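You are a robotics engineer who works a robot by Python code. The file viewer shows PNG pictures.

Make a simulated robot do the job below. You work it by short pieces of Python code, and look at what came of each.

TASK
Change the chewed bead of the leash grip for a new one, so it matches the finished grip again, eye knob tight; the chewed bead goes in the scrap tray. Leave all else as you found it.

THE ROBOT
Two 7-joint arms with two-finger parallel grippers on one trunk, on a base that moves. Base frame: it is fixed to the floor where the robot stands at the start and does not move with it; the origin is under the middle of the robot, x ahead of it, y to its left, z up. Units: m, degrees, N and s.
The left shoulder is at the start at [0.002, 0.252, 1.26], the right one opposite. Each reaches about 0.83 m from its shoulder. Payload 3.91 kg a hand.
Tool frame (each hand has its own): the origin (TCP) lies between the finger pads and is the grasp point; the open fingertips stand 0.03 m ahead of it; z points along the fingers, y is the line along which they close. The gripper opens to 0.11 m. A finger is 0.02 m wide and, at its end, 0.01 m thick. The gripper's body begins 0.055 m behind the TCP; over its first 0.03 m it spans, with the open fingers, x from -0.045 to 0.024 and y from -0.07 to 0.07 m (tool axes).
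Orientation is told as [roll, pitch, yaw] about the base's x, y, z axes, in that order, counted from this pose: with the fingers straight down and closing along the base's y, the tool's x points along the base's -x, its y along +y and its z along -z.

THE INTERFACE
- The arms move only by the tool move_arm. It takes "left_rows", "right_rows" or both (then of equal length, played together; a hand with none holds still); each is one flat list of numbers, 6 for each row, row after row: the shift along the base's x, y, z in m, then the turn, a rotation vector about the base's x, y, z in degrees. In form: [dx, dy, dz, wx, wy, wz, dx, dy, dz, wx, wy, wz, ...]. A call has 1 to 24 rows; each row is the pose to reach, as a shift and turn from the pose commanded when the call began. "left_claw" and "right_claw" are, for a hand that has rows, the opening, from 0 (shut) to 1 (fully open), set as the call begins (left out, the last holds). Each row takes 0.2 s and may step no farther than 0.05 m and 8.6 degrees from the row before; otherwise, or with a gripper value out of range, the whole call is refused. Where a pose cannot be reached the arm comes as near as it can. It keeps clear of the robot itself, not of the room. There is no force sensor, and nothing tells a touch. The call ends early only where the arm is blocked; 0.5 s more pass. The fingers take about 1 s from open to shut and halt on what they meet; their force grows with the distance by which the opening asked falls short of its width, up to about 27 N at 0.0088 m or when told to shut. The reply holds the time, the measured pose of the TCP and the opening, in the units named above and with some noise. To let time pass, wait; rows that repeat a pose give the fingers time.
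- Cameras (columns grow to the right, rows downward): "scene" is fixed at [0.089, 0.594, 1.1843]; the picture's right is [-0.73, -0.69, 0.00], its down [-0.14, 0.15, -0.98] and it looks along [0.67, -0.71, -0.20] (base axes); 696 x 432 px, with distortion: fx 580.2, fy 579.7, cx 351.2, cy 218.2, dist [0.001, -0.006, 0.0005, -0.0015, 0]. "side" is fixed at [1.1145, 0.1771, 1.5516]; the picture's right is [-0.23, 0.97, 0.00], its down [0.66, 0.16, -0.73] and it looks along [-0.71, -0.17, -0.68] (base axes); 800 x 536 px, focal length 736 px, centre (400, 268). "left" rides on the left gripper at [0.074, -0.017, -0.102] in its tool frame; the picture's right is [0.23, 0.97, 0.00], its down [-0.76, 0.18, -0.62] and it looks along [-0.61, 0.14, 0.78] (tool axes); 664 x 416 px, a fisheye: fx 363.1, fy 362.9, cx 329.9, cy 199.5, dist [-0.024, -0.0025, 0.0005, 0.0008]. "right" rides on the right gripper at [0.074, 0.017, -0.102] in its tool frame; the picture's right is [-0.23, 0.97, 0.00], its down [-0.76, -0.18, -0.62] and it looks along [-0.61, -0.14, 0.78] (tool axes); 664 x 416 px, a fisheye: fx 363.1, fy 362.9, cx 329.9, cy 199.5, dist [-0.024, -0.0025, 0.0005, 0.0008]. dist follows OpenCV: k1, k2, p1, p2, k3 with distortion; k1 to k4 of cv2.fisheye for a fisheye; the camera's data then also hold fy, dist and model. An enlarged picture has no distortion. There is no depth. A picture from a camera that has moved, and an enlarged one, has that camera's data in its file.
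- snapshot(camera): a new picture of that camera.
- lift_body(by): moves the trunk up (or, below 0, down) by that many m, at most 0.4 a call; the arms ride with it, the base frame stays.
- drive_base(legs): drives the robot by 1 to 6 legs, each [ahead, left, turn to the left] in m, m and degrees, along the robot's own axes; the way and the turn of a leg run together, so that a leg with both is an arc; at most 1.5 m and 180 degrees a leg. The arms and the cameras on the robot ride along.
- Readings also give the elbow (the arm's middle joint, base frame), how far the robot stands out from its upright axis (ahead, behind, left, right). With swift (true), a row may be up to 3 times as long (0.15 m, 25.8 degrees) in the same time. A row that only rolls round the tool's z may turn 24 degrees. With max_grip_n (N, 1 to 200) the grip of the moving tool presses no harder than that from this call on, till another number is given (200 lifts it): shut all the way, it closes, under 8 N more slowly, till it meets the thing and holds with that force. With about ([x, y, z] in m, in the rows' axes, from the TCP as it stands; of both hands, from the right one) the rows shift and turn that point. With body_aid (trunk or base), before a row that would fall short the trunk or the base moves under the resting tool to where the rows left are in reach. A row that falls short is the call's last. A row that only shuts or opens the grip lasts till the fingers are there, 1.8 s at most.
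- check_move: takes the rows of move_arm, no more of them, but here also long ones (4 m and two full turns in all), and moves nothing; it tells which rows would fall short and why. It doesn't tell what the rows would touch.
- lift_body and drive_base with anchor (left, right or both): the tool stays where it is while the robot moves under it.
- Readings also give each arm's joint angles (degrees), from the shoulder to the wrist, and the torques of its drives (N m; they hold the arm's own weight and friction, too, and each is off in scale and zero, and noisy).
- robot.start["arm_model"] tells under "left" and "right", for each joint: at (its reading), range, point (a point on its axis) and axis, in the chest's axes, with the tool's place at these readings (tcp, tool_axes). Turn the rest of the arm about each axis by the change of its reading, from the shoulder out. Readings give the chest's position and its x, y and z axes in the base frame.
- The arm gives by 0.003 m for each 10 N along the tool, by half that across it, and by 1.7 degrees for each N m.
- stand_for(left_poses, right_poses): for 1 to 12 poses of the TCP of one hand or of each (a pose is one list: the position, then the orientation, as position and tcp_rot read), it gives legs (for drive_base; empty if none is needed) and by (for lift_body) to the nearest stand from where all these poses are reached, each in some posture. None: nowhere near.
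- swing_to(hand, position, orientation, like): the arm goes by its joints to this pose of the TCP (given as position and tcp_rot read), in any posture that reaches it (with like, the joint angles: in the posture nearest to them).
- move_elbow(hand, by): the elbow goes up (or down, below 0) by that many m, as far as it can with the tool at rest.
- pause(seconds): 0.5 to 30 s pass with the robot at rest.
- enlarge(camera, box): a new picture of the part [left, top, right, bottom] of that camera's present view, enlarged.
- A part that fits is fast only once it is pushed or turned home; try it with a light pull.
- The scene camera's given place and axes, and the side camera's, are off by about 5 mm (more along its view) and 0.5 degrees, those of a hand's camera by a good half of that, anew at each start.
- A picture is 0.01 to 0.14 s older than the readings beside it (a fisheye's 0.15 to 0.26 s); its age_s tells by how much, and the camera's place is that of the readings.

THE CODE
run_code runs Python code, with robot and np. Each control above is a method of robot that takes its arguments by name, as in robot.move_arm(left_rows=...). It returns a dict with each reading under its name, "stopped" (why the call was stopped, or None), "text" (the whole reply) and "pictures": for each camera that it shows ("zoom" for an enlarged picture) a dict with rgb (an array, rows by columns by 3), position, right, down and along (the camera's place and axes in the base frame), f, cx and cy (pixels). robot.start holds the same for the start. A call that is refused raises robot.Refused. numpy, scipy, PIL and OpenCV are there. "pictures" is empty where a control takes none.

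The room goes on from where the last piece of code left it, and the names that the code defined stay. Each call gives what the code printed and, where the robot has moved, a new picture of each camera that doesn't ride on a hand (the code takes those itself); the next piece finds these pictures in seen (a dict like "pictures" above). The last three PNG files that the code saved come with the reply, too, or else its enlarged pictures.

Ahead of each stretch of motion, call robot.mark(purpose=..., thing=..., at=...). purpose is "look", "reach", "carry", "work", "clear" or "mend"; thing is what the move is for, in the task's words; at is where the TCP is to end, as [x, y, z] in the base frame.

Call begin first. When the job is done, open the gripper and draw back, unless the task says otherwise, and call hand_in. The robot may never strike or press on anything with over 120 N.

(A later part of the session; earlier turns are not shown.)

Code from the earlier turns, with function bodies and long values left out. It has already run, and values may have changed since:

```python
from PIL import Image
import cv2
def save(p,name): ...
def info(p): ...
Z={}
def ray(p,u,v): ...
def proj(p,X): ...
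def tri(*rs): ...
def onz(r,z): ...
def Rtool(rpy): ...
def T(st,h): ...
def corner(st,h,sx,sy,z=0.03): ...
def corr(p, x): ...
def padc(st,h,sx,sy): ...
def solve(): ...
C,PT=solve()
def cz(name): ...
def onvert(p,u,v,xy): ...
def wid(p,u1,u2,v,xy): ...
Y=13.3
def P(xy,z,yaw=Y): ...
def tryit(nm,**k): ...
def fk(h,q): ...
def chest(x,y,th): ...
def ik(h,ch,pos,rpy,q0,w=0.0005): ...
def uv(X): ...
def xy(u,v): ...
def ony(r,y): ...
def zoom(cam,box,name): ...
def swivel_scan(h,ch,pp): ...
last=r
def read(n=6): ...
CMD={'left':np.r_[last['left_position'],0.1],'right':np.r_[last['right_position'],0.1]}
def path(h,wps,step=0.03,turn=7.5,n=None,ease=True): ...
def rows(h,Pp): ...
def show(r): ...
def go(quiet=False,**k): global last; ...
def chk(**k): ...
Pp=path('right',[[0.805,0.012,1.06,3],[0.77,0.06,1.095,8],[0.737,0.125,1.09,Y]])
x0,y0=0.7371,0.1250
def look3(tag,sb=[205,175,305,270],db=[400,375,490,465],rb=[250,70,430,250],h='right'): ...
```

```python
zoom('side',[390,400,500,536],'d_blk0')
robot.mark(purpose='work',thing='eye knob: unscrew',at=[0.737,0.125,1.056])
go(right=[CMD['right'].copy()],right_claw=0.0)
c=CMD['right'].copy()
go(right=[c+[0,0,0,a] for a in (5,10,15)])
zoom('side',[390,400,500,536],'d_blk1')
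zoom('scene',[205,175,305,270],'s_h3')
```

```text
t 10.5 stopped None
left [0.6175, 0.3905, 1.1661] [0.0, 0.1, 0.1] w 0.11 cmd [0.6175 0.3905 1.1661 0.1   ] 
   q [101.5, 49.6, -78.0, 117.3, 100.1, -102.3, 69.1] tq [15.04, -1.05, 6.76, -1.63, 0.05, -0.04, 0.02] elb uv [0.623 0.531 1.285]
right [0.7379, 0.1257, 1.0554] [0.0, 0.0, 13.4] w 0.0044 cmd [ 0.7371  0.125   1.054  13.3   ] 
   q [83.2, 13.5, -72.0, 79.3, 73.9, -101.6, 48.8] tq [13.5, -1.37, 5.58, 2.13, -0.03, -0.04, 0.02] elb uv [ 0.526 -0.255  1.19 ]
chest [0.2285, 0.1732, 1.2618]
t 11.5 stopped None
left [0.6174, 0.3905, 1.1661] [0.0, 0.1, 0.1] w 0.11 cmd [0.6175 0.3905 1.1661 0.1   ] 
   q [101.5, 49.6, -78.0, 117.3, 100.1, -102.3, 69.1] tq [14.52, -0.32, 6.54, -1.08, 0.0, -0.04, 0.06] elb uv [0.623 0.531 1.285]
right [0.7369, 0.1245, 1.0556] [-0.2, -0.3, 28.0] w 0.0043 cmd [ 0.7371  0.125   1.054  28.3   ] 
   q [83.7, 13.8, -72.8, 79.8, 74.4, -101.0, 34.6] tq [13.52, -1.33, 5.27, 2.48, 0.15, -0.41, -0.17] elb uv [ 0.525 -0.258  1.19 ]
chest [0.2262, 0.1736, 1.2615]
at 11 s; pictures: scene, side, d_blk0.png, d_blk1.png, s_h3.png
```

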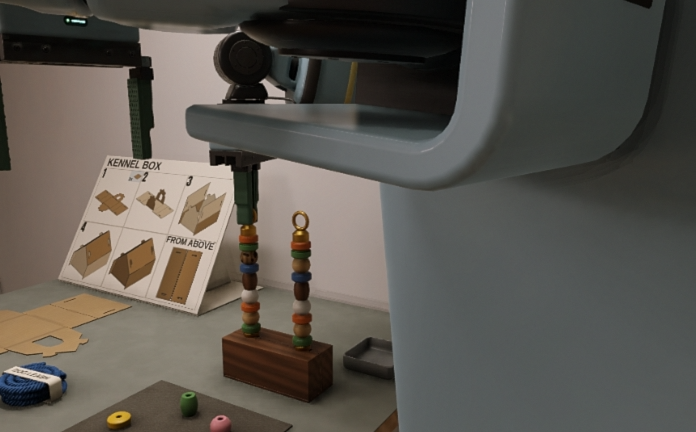

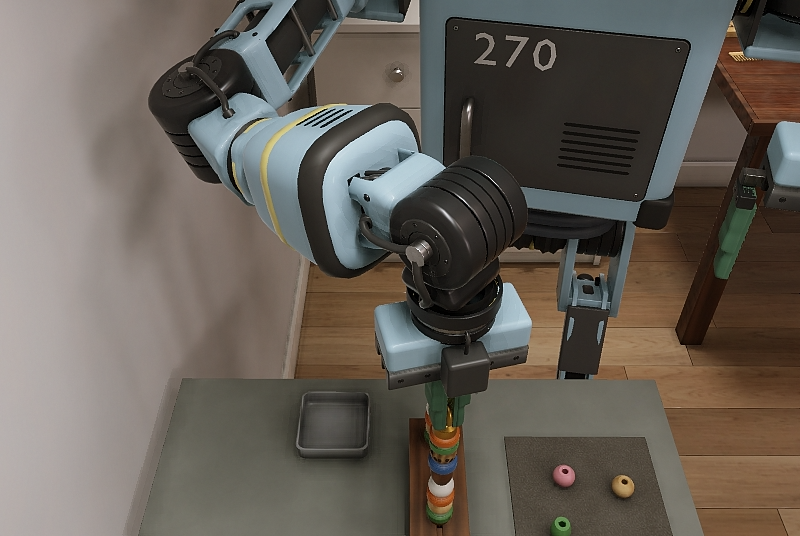

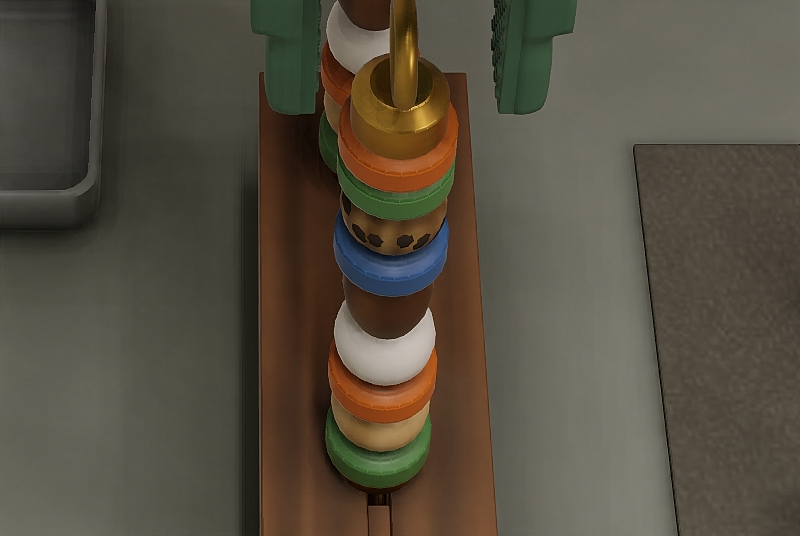

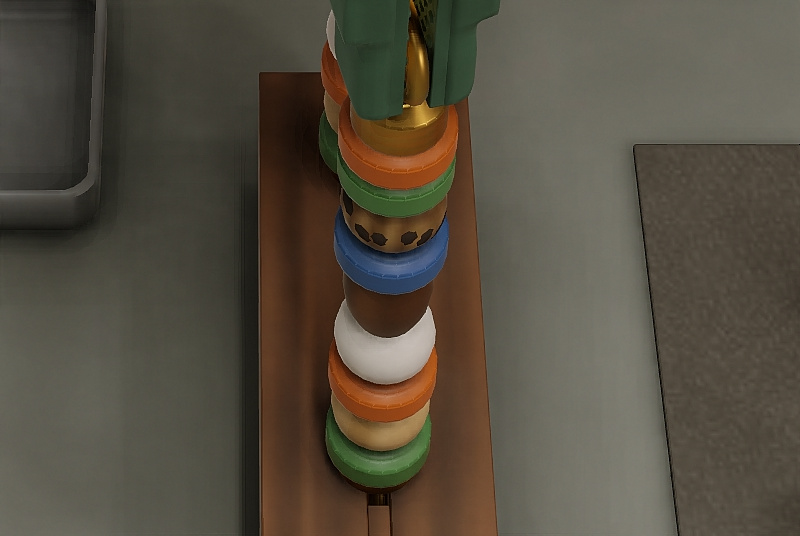

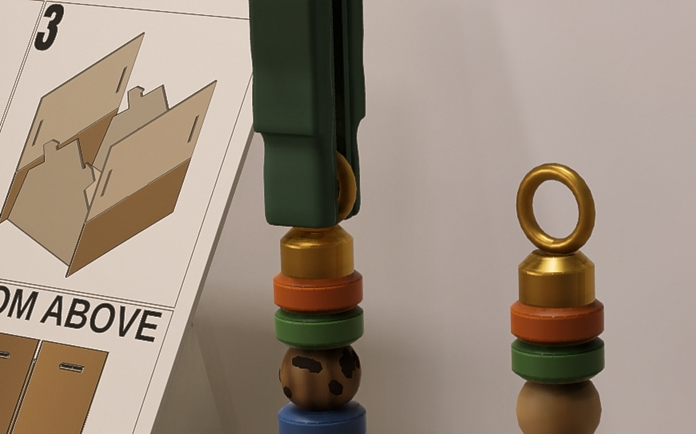

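```python
c=CMD['right'].copy()
go(right=[c+[0,0,0,a] for a in (10,22,35)])
zoom('side',[390,400,500,536],'d_blk1')
a=Z['d_blk0']['rgb'].astype(float); b=Z['d_blk1']['rgb'].astype(float)
sh=cv2.phaseCorrelate(a[40:130,240:300].mean(2),b[40:130,240:300].mean(2)); print(sh)
if np.hypot(*sh[0])<1.5 and abs(last['right_joint torques'][6])<0.3:
    c=CMD['right'].copy()
    go(right=[c+[0,0,0,a] for a in np.linspace(0,130,7)[1:]])
    zoom('side',[390,400,500,536],'d_blk2')
    zoom('scene',[205,175,305,270],'s_h4')
```

```text
t 12.4 stopped None
left [0.6175, 0.3906, 1.1659] [0.0, 0.1, 0.1] w 0.11 cmd [0.6175 0.3905 1.1661 0.1   ] 
   q [101.4, 49.6, -78.1, 117.2, 100.0, -102.2, 69.0] tq [15.56, -0.88, 6.68, -0.67, -0.01, 0.08, 0.03] elb uv [0.623 0.528 1.285]
right [0.7369, 0.1259, 1.0542] [-0.2, -0.1, 63.2] w 0.0043 cmd [ 0.7371  0.125   1.054  63.3   ] 
   q [85.3, 14.4, -75.6, 79.8, 76.7, -99.1, -0.1] tq [13.48, -0.49, 5.25, 2.05, 0.18, -0.33, -0.11] elb uv [ 0.524 -0.262  1.201]
chest [0.2258, 0.1737, 1.2619]
((-0.3553020609769568, -0.007841339653907653), 0.4504918790158025)
t 13.9 stopped None
left [0.6174, 0.3905, 1.1658] [0.0, 0.1, 0.1] w 0.11 cmd [0.6175 0.3905 1.1661 0.1   ] 
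   q [101.4, 49.6, -78.0, 117.2, 100.0, -102.3, 69.0] tq [15.37, -1.3, 6.64, -0.91, 0.07, 0.05, 0.09] elb uv [0.622 0.529 1.285]
right [0.7368, 0.1261, 1.0544] [0.3, 0.0, -166.6] w 0.0043 cmd [  0.7371   0.125    1.054  193.3   ] 
   q [89.7, 15.0, -82.0, 79.6, 81.9, -95.0, -129.5] tq [12.75, -0.68, 5.02, 1.73, 0.01, 0.17, -0.11] elb uv [ 0.531 -0.268  1.221]
chest [0.2259, 0.1736, 1.2617]
at 14 s; pictures: scene, side, d_blk1.png, d_blk2.png, s_h4.png
```

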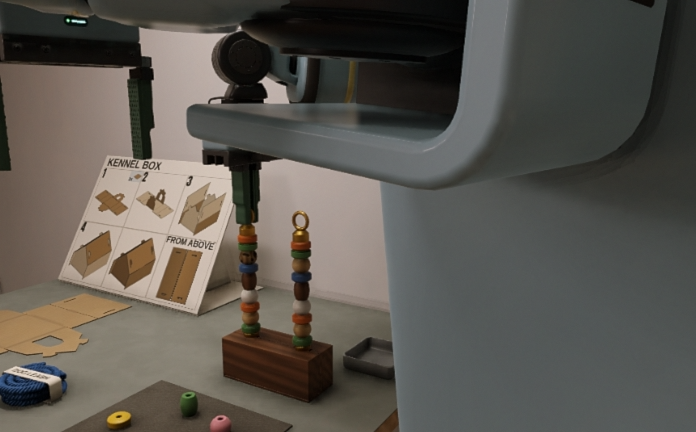

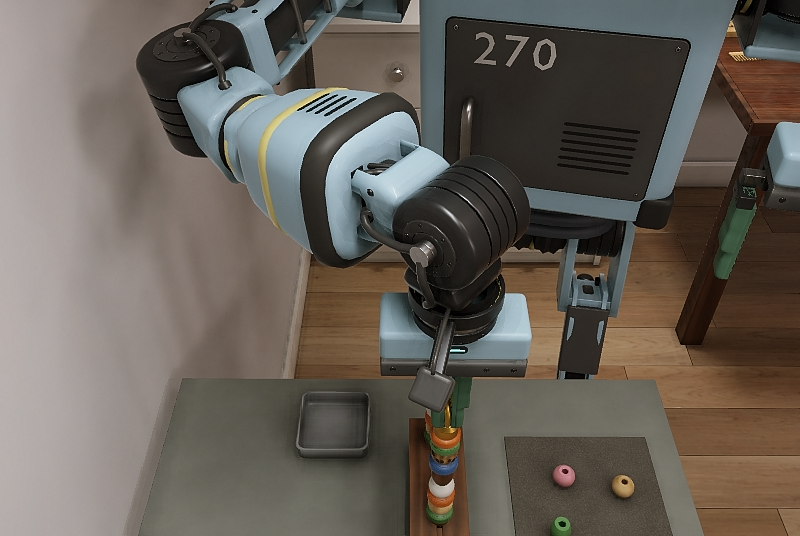

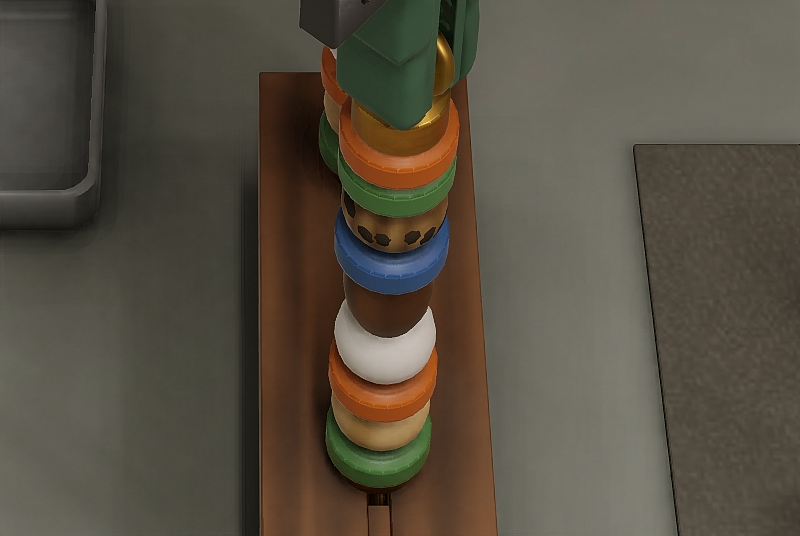

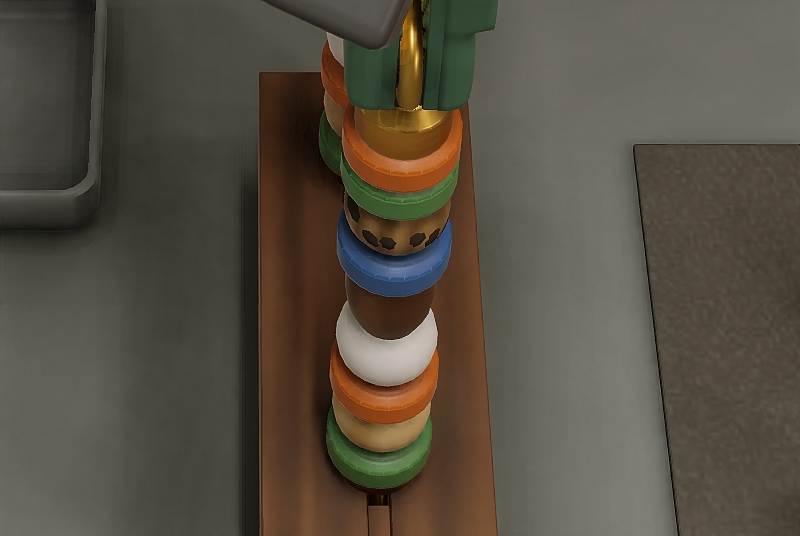

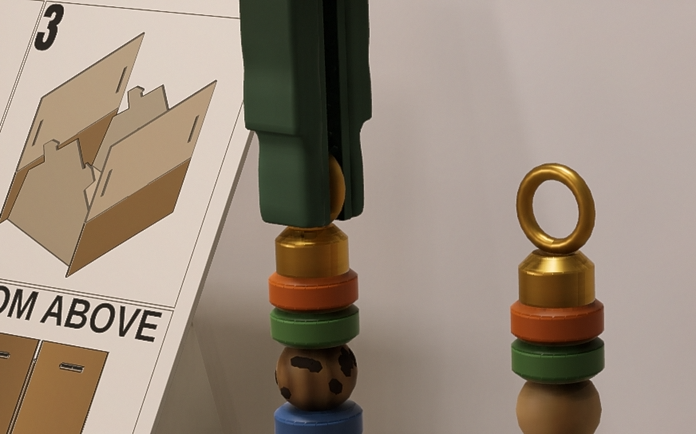

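```python
def crop(nm,box,s=4):
    return Image.fromarray(Z[nm]['rgb']).crop(box).resize(((box[2]-box[0])*s,(box[3]-box[1])*s),Image.BICUBIC)
def cat(ims,name):
    W=sum(i.width for i in ims);H=max(i.height for i in ims);o=Image.new('RGB',(W,H));x=0
    for i in ims:o.paste(i,(x,0));x+=i.width
    o.save(name)
zoom('scene',[230,300,290,350],'s_foot1')
zoom('right',[250,70,430,250],'r_h4')
cat([crop(n,(260,210,370,430),3) for n in ('s_h2','s_h3','s_h4')],'cmp.png')
```

```text
at 14 s; pictures: s_foot1.png, r_h4.png, cmp.png
```

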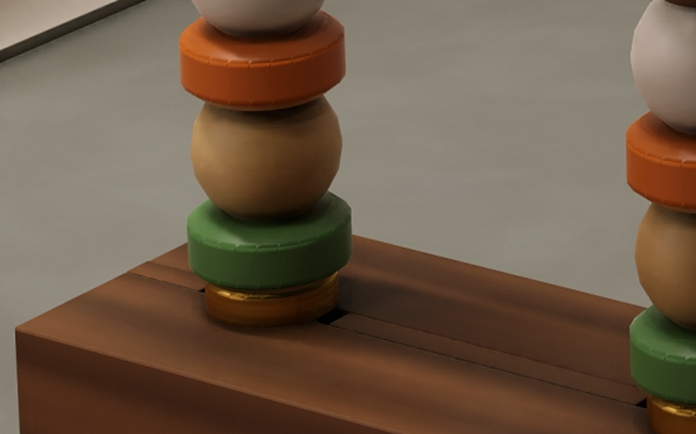

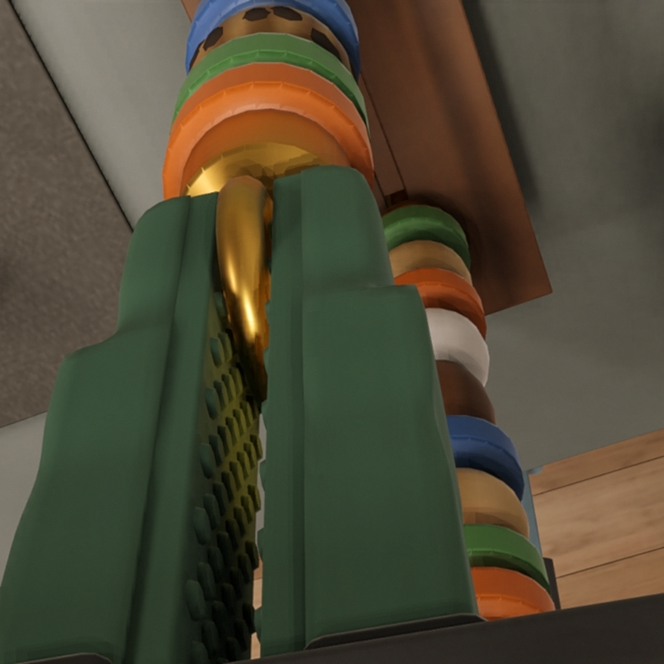

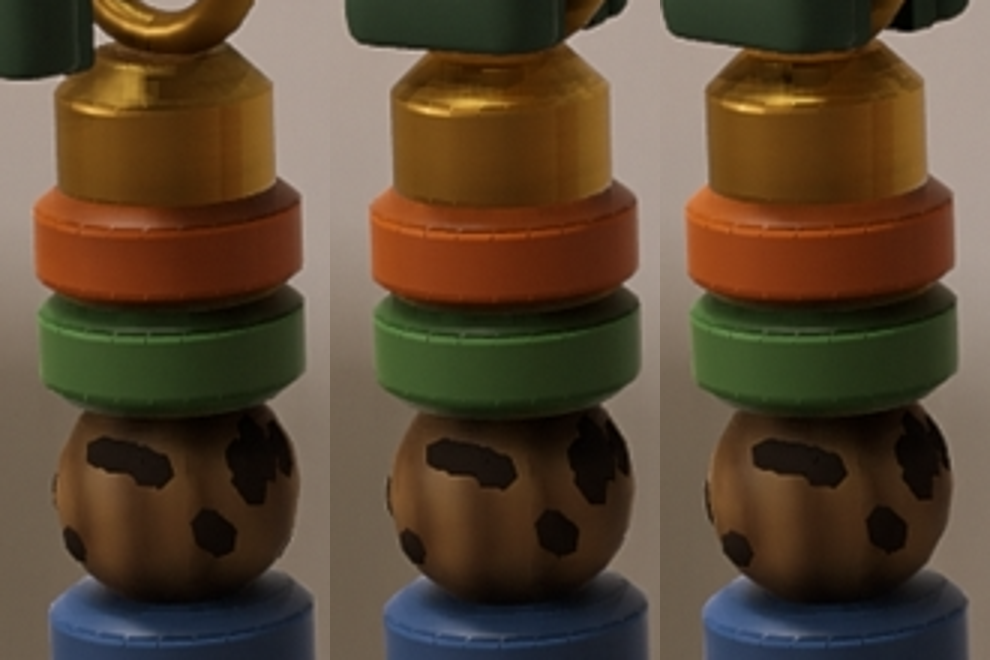

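```python
SB=[215,195,291,262]
def backturn(z=None,deg=-180):
    c=CMD['right'].copy()
    pts=[c.copy()]+[c+[0,0,0,a] for a in np.linspace(0,deg,9)[1:]]
    return go(right=pts,right_claw=0.33,quiet=True)
backturn(); show(last)
zoom('scene',[205,175,305,270],'s_h5')
zoom('side',[400,375,490,465],'d_h5')
cat([crop(n,(260,130,370,380),3) for n in ('s_h2','s_h5')],'cmp.png')
```

```text
t 16.8 stopped None
left [0.6174, 0.3905, 1.1662] [0.0, 0.0, 0.1] w 0.11 cmd [0.6175 0.3905 1.1661 0.1   ] 
   q [101.5, 49.6, -78.0, 117.3, 100.0, -102.3, 69.1] tq [15.0, -1.07, 6.94, -1.09, 0.02, 0.05, 0.04] elb uv [0.623 0.532 1.287]
right [0.7359, 0.1249, 1.0545] [-0.1, 0.0, 13.3] w 0.0363 cmd [ 0.7371  0.125   1.054  13.3   ] 
   q [83.3, 13.8, -72.2, 79.6, 74.1, -101.4, 49.0] tq [13.6, -1.66, 5.19, 1.85, -0.16, 0.04, 0.04] elb uv [ 0.525 -0.258  1.195]
chest [0.2261, 0.1736, 1.2617]
at 17 s; pictures: scene, side, s_h5.png, d_h5.png, cmp.png
```

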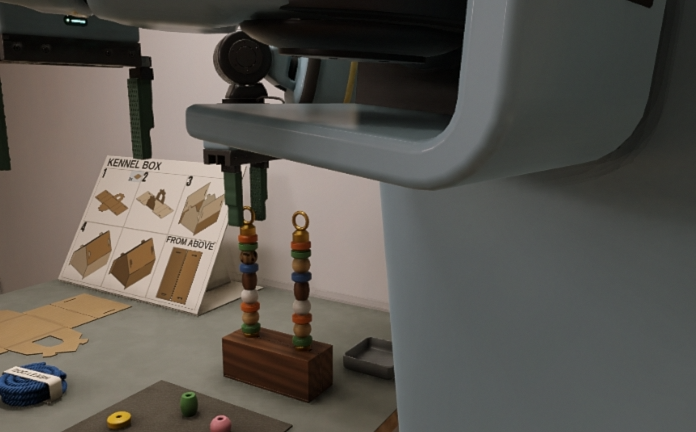

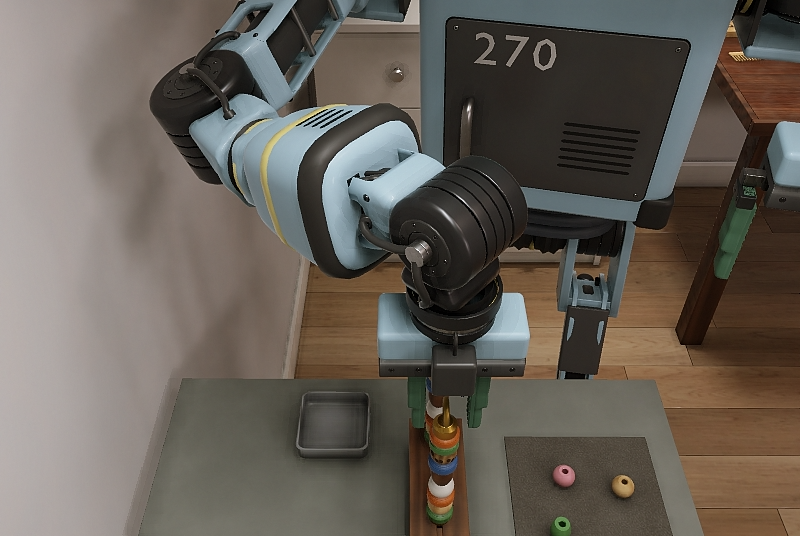

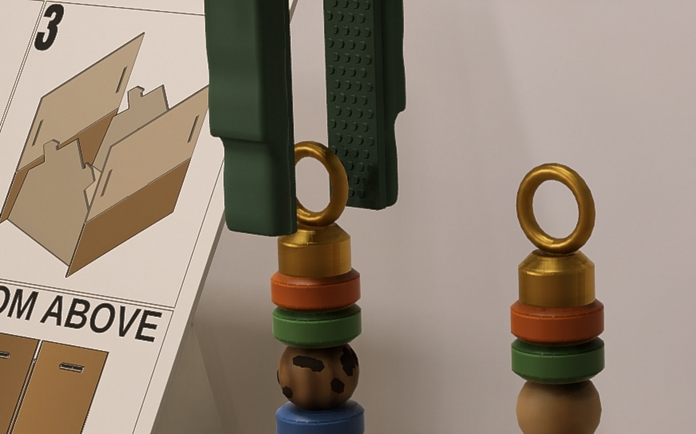

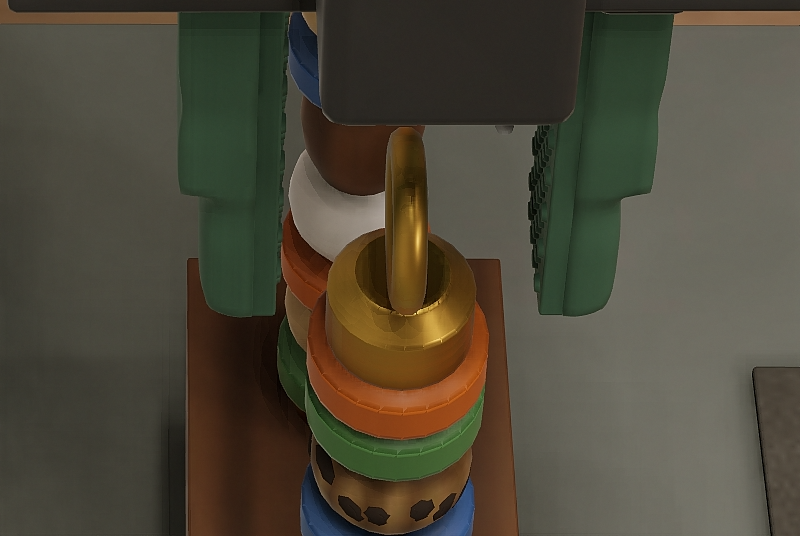

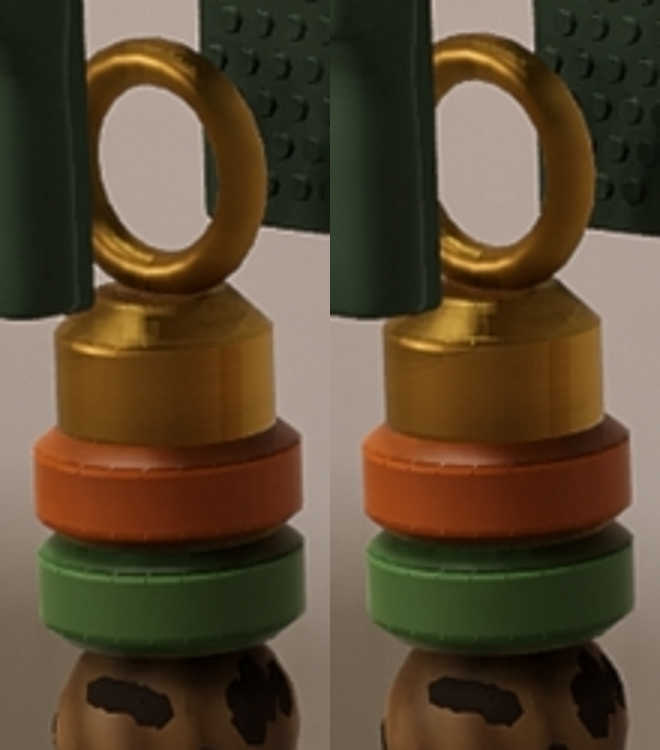

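```python
def stroke(deg=180,dz=0.002):
    c=CMD['right'].copy()
    n=int(np.ceil(abs(deg)/23))
    f=np.arange(1,n+1)/n
    try:
        return go(right=[c.copy()]+[c+[0,0,dz*t,deg*t] for t in f],right_claw=0.0,quiet=True)
    except robot.Refused as e:
        print('refused',e)
        return go(right=[c.copy()]+[c+[0,0,0,deg*t] for t in f]+[c+[0,0,dz,deg]],right_claw=0.0,quiet=True)
stroke(180,0.0025); show(last)
zoom('scene',[205,175,305,270],'s_h6')
cat([crop(n,(260,130,370,430),3) for n in ('s_h5','s_h6')],'cmp.png')
```

```text
t 19.6 stopped None
left [0.6176, 0.3905, 1.1663] [0.0, 0.0, 0.1] w 0.11 cmd [0.6175 0.3905 1.1661 0.1   ] 
   q [101.5, 49.6, -78.0, 117.3, 100.1, -102.3, 69.1] tq [15.3, -0.21, 6.54, -1.54, -0.03, 0.04, 0.04] elb uv [0.623 0.532 1.287]
right [0.7374, 0.1246, 1.0561] [0.3, 0.1, -166.6] w 0.0045 cmd [  0.7371   0.125    1.0565 193.3   ] 
   q [90.0, 15.1, -82.0, 79.7, 82.1, -94.9, -129.4] tq [14.77, -0.24, 6.51, 1.72, -0.1, -0.06, 0.07] elb uv [ 0.527 -0.265  1.224]
chest [0.2264, 0.1736, 1.2616]
at 20 s; pictures: scene, side, s_h6.png, cmp.png
```

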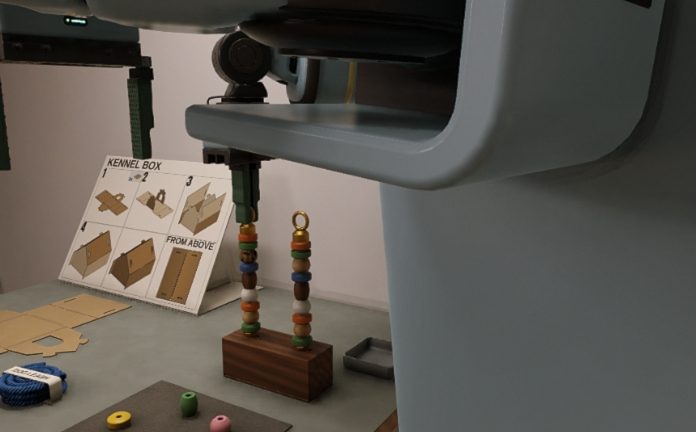

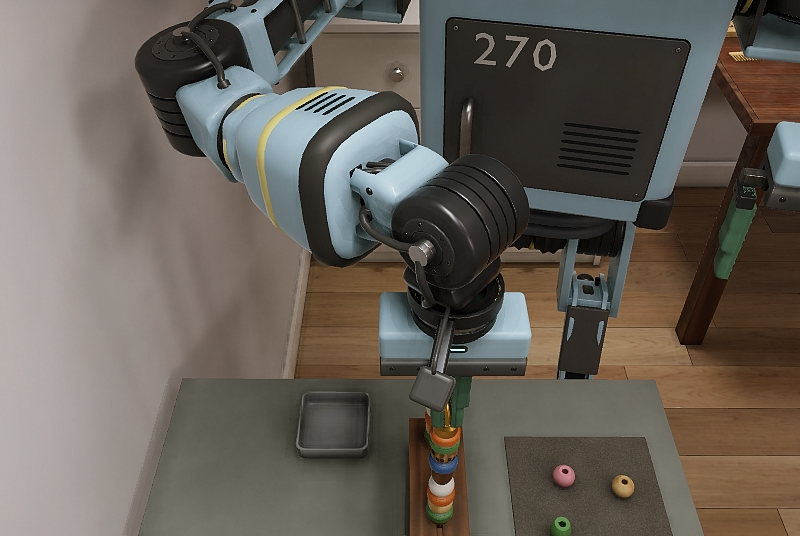

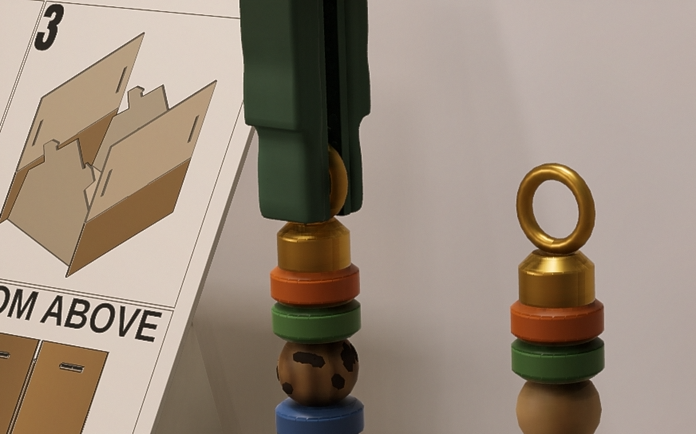

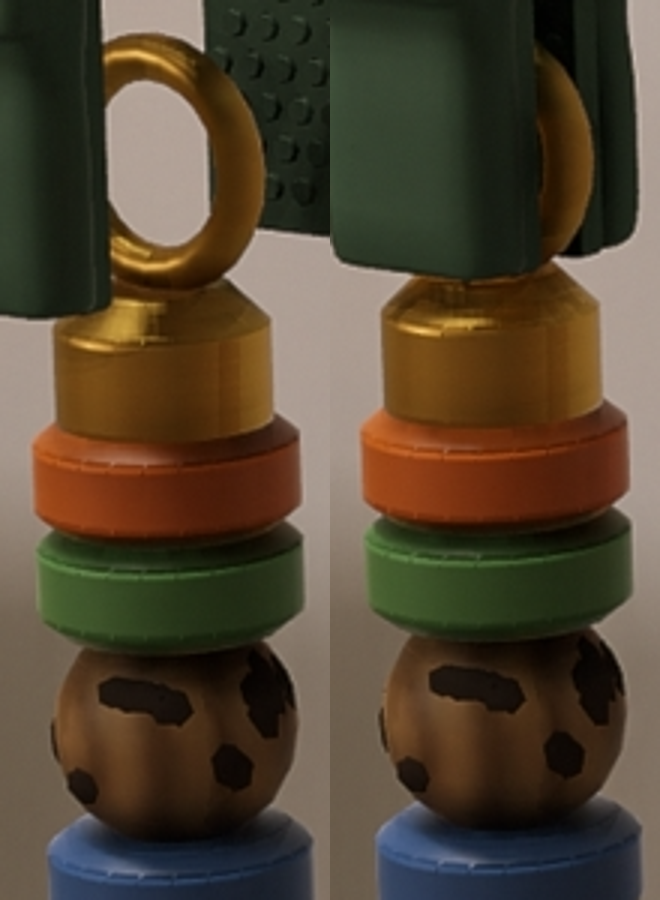

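```python
def backturn(dz=0,deg=-180):
    c=CMD['right'].copy(); n=int(np.ceil(abs(deg)/23)); f=np.arange(1,n+1)/n
    return go(right=[c.copy()]+[c+[0,0,dz*t,deg*t] for t in f],right_claw=0.33,quiet=True)
def shift(ref,cur,box,m=20):
    a=Z[ref]['rgb'].astype(np.float32); b=Z[cur]['rgb'].astype(np.float32)
    t=a[box[1]:box[3],box[0]:box[2]]; x0,y0=max(0,box[0]-m),max(0,box[1]-m); s=b[y0:box[3]+m,x0:box[2]+m]
    k=4; t=cv2.resize(t,None,fx=k,fy=k,interpolation=cv2.INTER_CUBIC); s=cv2.resize(s,None,fx=k,fy=k,interpolation=cv2.INTER_CUBIC)
    r=cv2.matchTemplate(s,t,cv2.TM_CCOEFF_NORMED); _,v,_,l=cv2.minMaxLoc(r)
    return np.array([l[0]/k+x0-box[0],l[1]/k+y0-box[1]]),round(v,3)
def rises(nm):
    d,v=shift('s_h2',nm,(268,290,366,345)); k,v2=shift('s_h2',nm,(274,236,356,262))
    print(nm,'discs dx,up mm',(d*[.305,-.305]).round(2),v,'knob',(k*[.305,-.305]).round(2),v2)
    return -d[1]*.305,-k[1]*.305
rises('s_h5');rises('s_h6')
half=2
def cycle():
    global half
    backturn(-0.002); zoom('scene',[205,175,305,270],'s_o%d'%half); rises('s_o%d'%half)
    stroke(180,0.0025); half+=1; zoom('scene',[205,175,305,270],'s_p%d'%half); r=rises('s_p%d'%half)
    print(last['right_position'],last['right_joint torques'],last['right_gripper_width'])
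    return r
cycle()
```

```text
s_h5 discs dx,up mm [-0.15  0.3 ] 0.997 knob [-0.15  0.3 ] 0.955
s_h6 discs dx,up mm [-0.3   1.68] 0.993 knob [-0.3   1.91] 0.896
s_o2 discs dx,up mm [-0.15  0.69] 0.996 knob [-0.15  0.84] 0.906
s_p3 discs dx,up mm [-0.3   0.69] 0.993 knob [-0.38  1.3 ] 0.896
[0.7369, 0.1256, 1.0569] [13.99, -0.94, 6.32, 1.32, 0.24, -0.12, 0.07] 0.0048
at 25 s; pictures: scene, side, s_o2.png, s_p3.png
```

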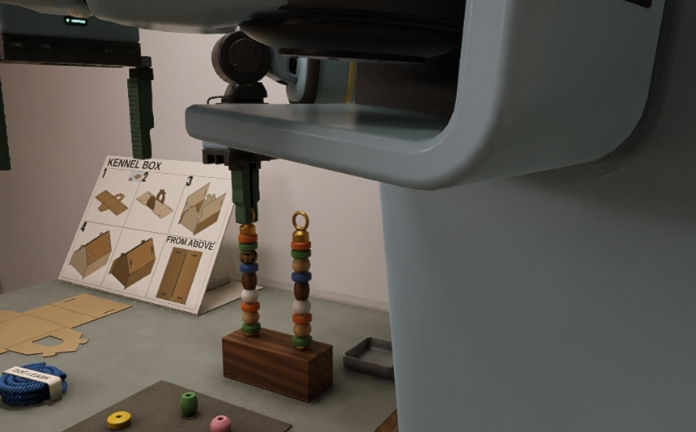

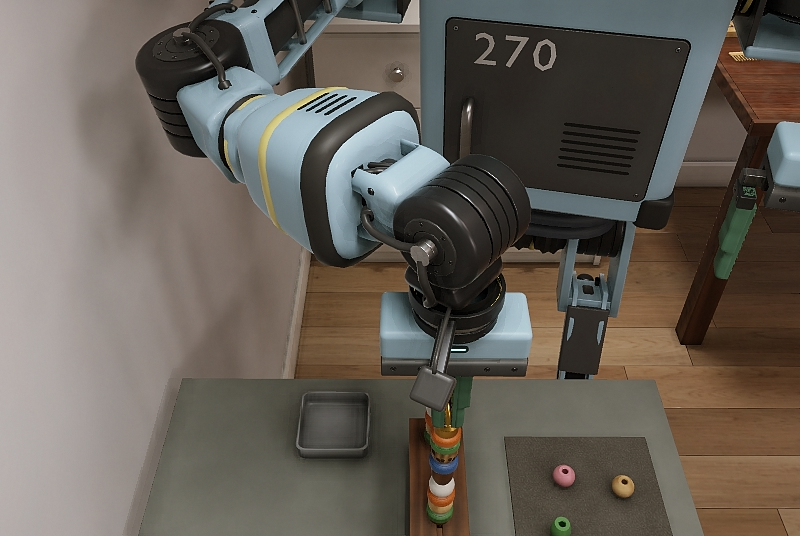

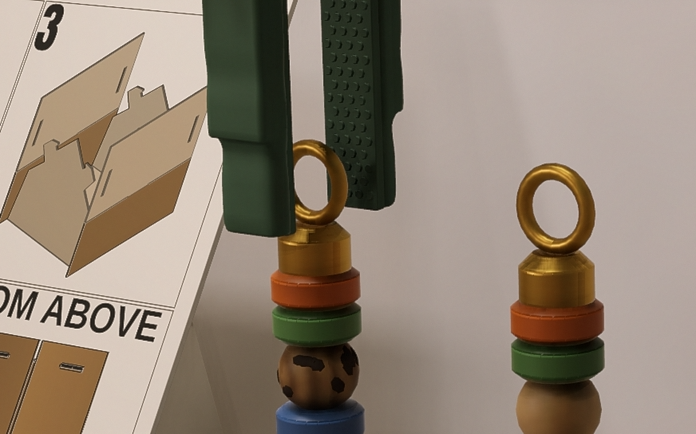

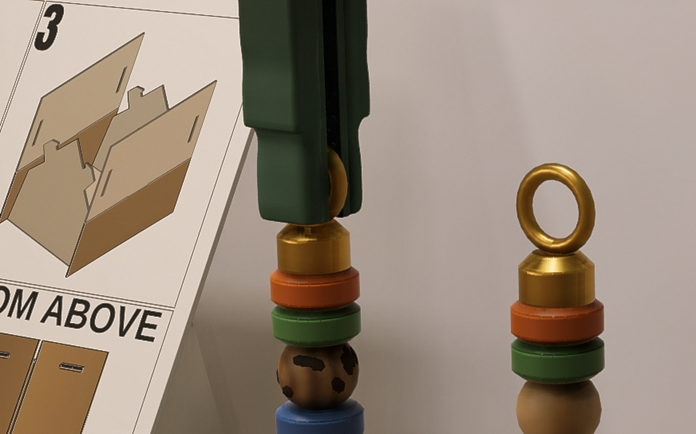

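```python
c=CMD['right'].copy()
go(right=[c+[0,0,0.003,0]])
zoom('scene',[205,175,305,270],'s_q3'); rises('s_q3')
cat([crop(n,(260,130,370,430),3) for n in ('s_o2','s_p3','s_q3')],'cmp.png')
```

```text
t 25.6 stopped None
left [0.6175, 0.3906, 1.1662] [0.0, 0.0, 0.1] w 0.11 cmd [0.6175 0.3905 1.1661 0.1   ] 
   q [101.5, 49.6, -78.0, 117.3, 100.0, -102.3, 69.1] tq [14.58, -0.77, 6.66, -1.74, 0.06, 0.11, 0.03] elb uv [0.622 0.528 1.286]
right [0.7367, 0.1257, 1.06] [0.2, 0.1, -166.8] w 0.0048 cmd [  0.7371   0.125    1.06   193.3   ] 
   q [90.1, 15.1, -81.5, 79.8, 82.1, -95.4, -129.1] tq [14.03, -1.61, 5.76, 1.58, -0.02, -0.06, 0.03] elb uv [ 0.529 -0.265  1.223]
chest [0.2263, 0.1736, 1.2616]
s_q3 discs dx,up mm [-0.23  4.5 ] 0.992 knob [-0.3   5.18] 0.892
at 26 s; pictures: scene, side, s_q3.png, cmp.png
```

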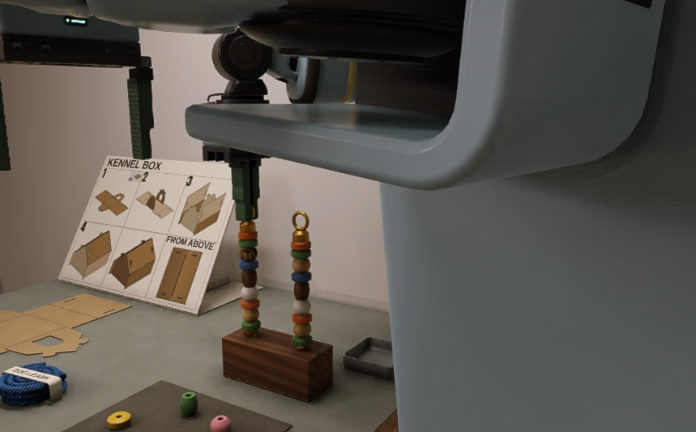

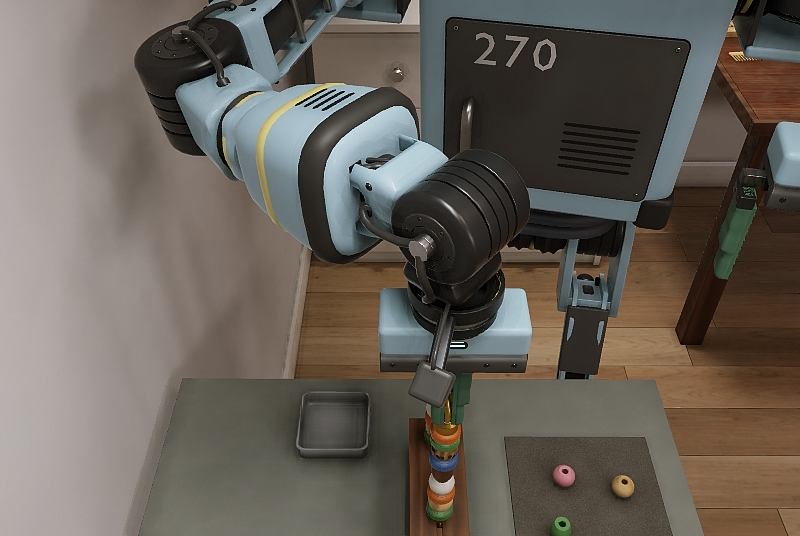

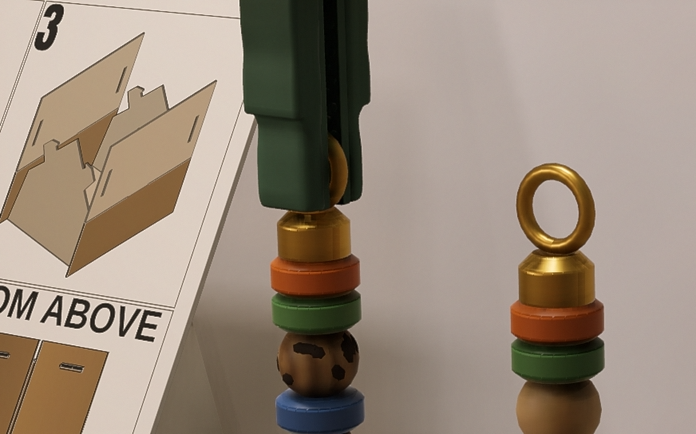

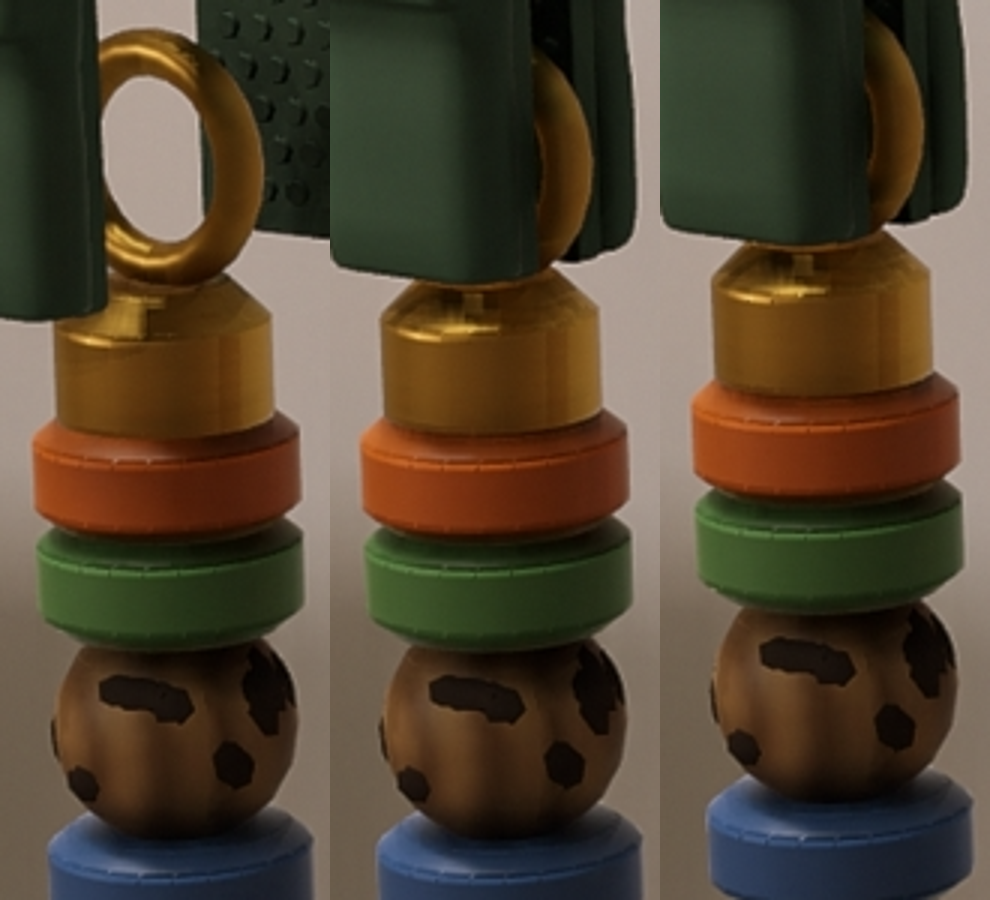

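```python
c=CMD['right'].copy()
go(right=[c+[0,0,-0.004,0]],quiet=True)
def cycle(dzb=-0.002,dzs=0.0027):
    global half
    backturn(dzb); zoom('scene',[205,175,305,270],'s_o%d'%half); rises('s_o%d'%half)
    stroke(180,dzs); half+=1; zoom('scene',[205,175,305,270],'s_p%d'%half); r=rises('s_p%d'%half)
    print(half,last['right_position'],CMD['right'],last['right_joint torques'],last['right_gripper_width'])
    return r
d,k=cycle(-0.0005)
```

```text
s_o3 discs dx,up mm [0.08 0.53] 0.995 knob [0.08 1.22] 0.957
s_p4 discs dx,up mm [0.   0.84] 0.993 knob [-0.08  2.06] 0.921
4 [0.737, 0.1254, 1.0573] [  0.7371   0.125    1.0582 193.3   ] [14.57, -0.84, 6.59, 1.6, 0.23, 0.08, 0.02] 0.0044
at 31 s; pictures: scene, side, s_o3.png, s_p4.png
```

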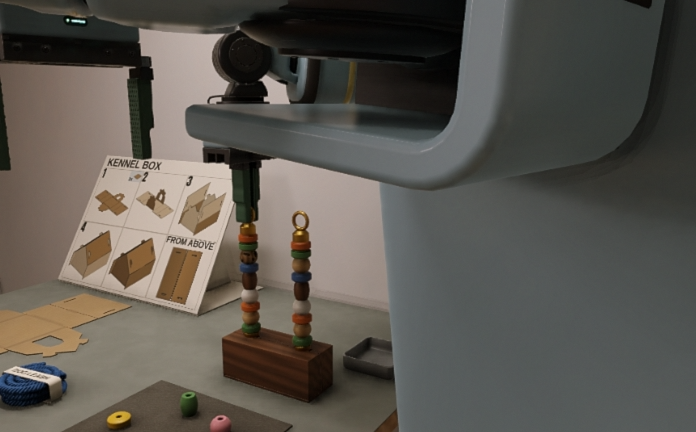

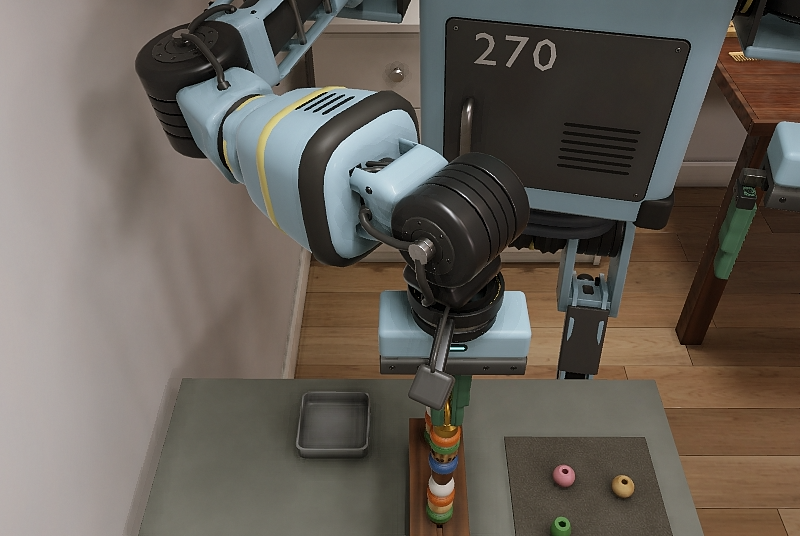

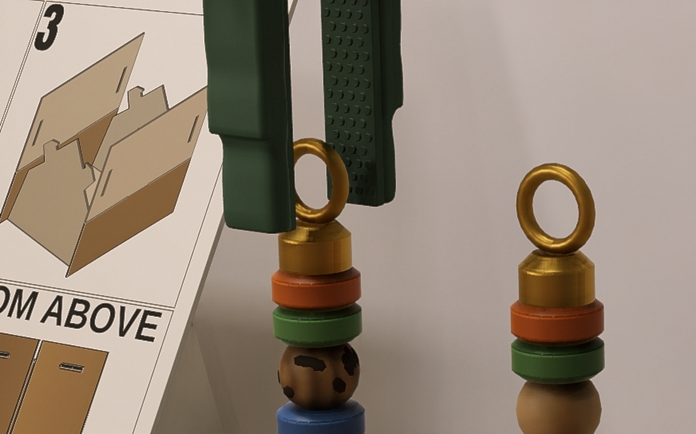

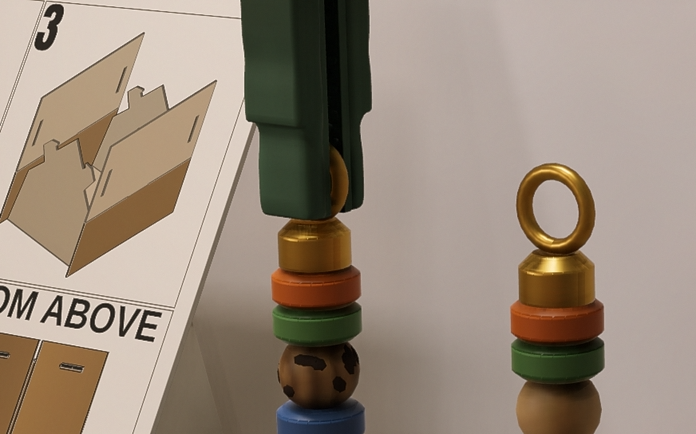

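```python
for i in range(4):
    d,k=cycle(-0.003,0.0036)
    exp=0.5*half-0.75
    print('gap',k-d,'expected',exp)
    if k-d>exp+0.6 or d<0.75: break
```

```text
s_o4 discs dx,up mm [0.08 0.53] 0.995 knob [ 0.15 -1.75] 0.865
s_p5 discs dx,up mm [-0.3   2.52] 0.993 knob [-0.3   0.61] 0.889
5 [0.7355, 0.1259, 1.0583] [  0.7371   0.125    1.0588 193.3   ] [14.74, -2.23, 6.57, 2.22, 0.07, -0.07, 0.02] 0.0044
gap -1.90625 expected 1.75
s_o5 discs dx,up mm [-0.15  0.61] 0.995 knob [0.08 2.29] 0.975
s_p6 discs dx,up mm [-0.53  1.75] 0.993 knob [-0.3   3.96] 0.901
6 [0.7367, 0.1262, 1.0594] [  0.7371   0.125    1.0594 193.3   ] [14.05, -0.97, 6.37, 1.39, -0.23, 0.09, 0.03] 0.0043
gap 2.2112499999999997 expected 2.25
s_o6 discs dx,up mm [-0.53  0.53] 0.995 knob [-0.23 -1.3 ] 0.867
s_p7 discs dx,up mm [-0.38  3.36] 0.993 knob [-0.08  2.52] 0.889
7 [0.7373, 0.1253, 1.0607] [  0.7371   0.125    1.06   193.3   ] [14.43, -0.62, 6.61, 1.6, 0.02, 0.02, 0.0] 0.0046
gap -0.8387500000000001 expected 2.75
s_o7 discs dx,up mm [-0.46  0.53] 0.995 knob [-0.15  3.28] 0.916
s_p8 discs dx,up mm [-0.99  2.59] 0.992 knob [-0.76  5.8 ] 0.89
8 [0.7363, 0.1266, 1.0605] [  0.7371   0.125    1.0606 193.3   ] [14.15, -0.12, 6.46, 1.41, 0.0, 0.14, 0.02] 0.0048
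gap 3.2025 expected 3.25
at 52 s; pictures: scene, side, s_p7.png, s_o7.png, s_p8.png
```

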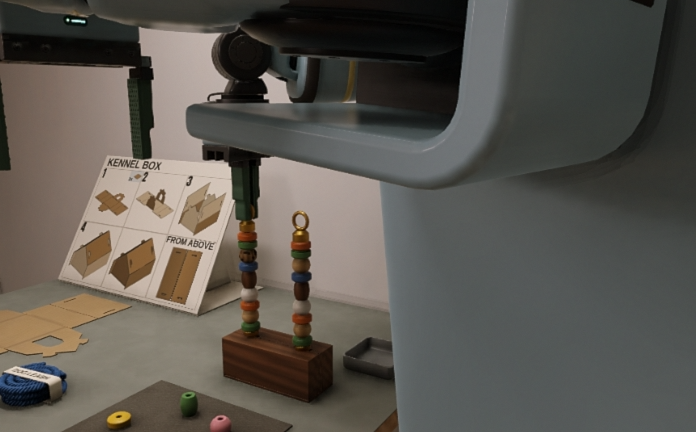

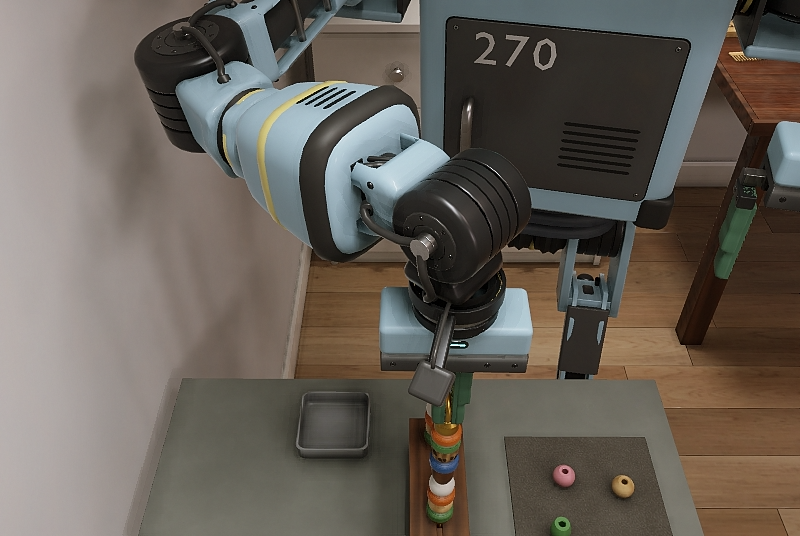

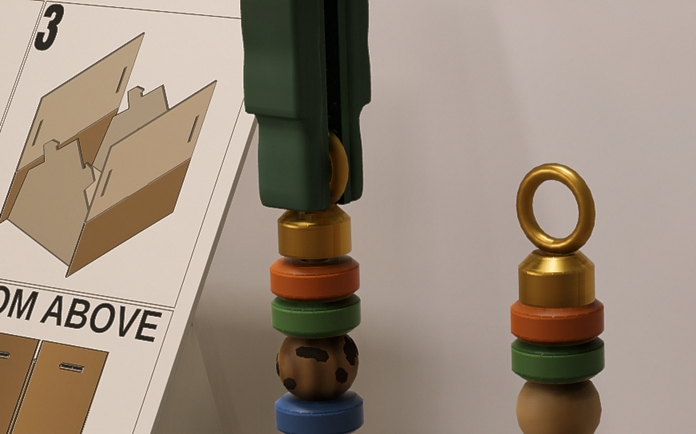

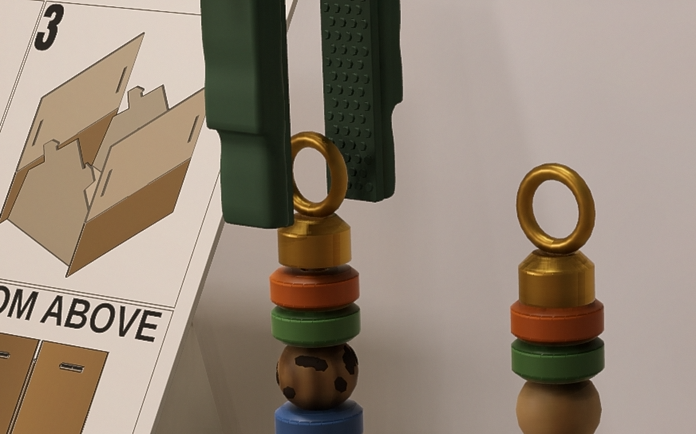

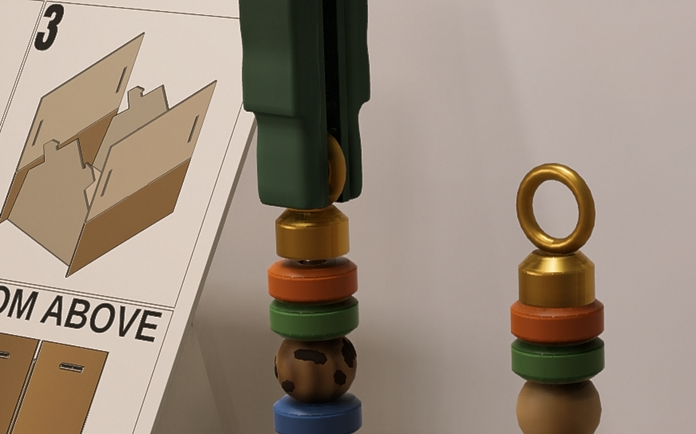

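```python
def rises(nm):
    d,v=shift('s_h2',nm,(268,290,366,345)); k,v2=shift('s_o5',nm,(274,228,356,266),m=45)
    print(nm,'discs dx,up mm',(d*[.305,-.305]).round(2),v,'knob',(k*[.305,-.305]+[0,2.29]).round(2),v2)
    return -d[1]*.305,-k[1]*.305+2.29
for i in range(4):
    d,k=cycle(-0.003,0.0035)
    exp=0.5*half-0.75
    print('gap',k-d,'expected',exp)
    if k-d>exp+0.6 or d<0.8: break
```

```text
s_o8 discs dx,up mm [-0.3   0.53] 0.994 knob [-0.08  3.66] 0.936
s_p9 discs dx,up mm [-0.61  0.53] 0.992 knob [-0.76  6.79] 0.909
9 [0.7367, 0.1253, 1.0614] [  0.7371   0.125    1.0611 193.3   ] [13.41, -0.14, 5.84, 1.57, -0.11, 0.07, 0.06] 0.0042
gap 6.255000000000001 expected 3.75
at 58 s; pictures: scene, side, s_o8.png, s_p9.png
```

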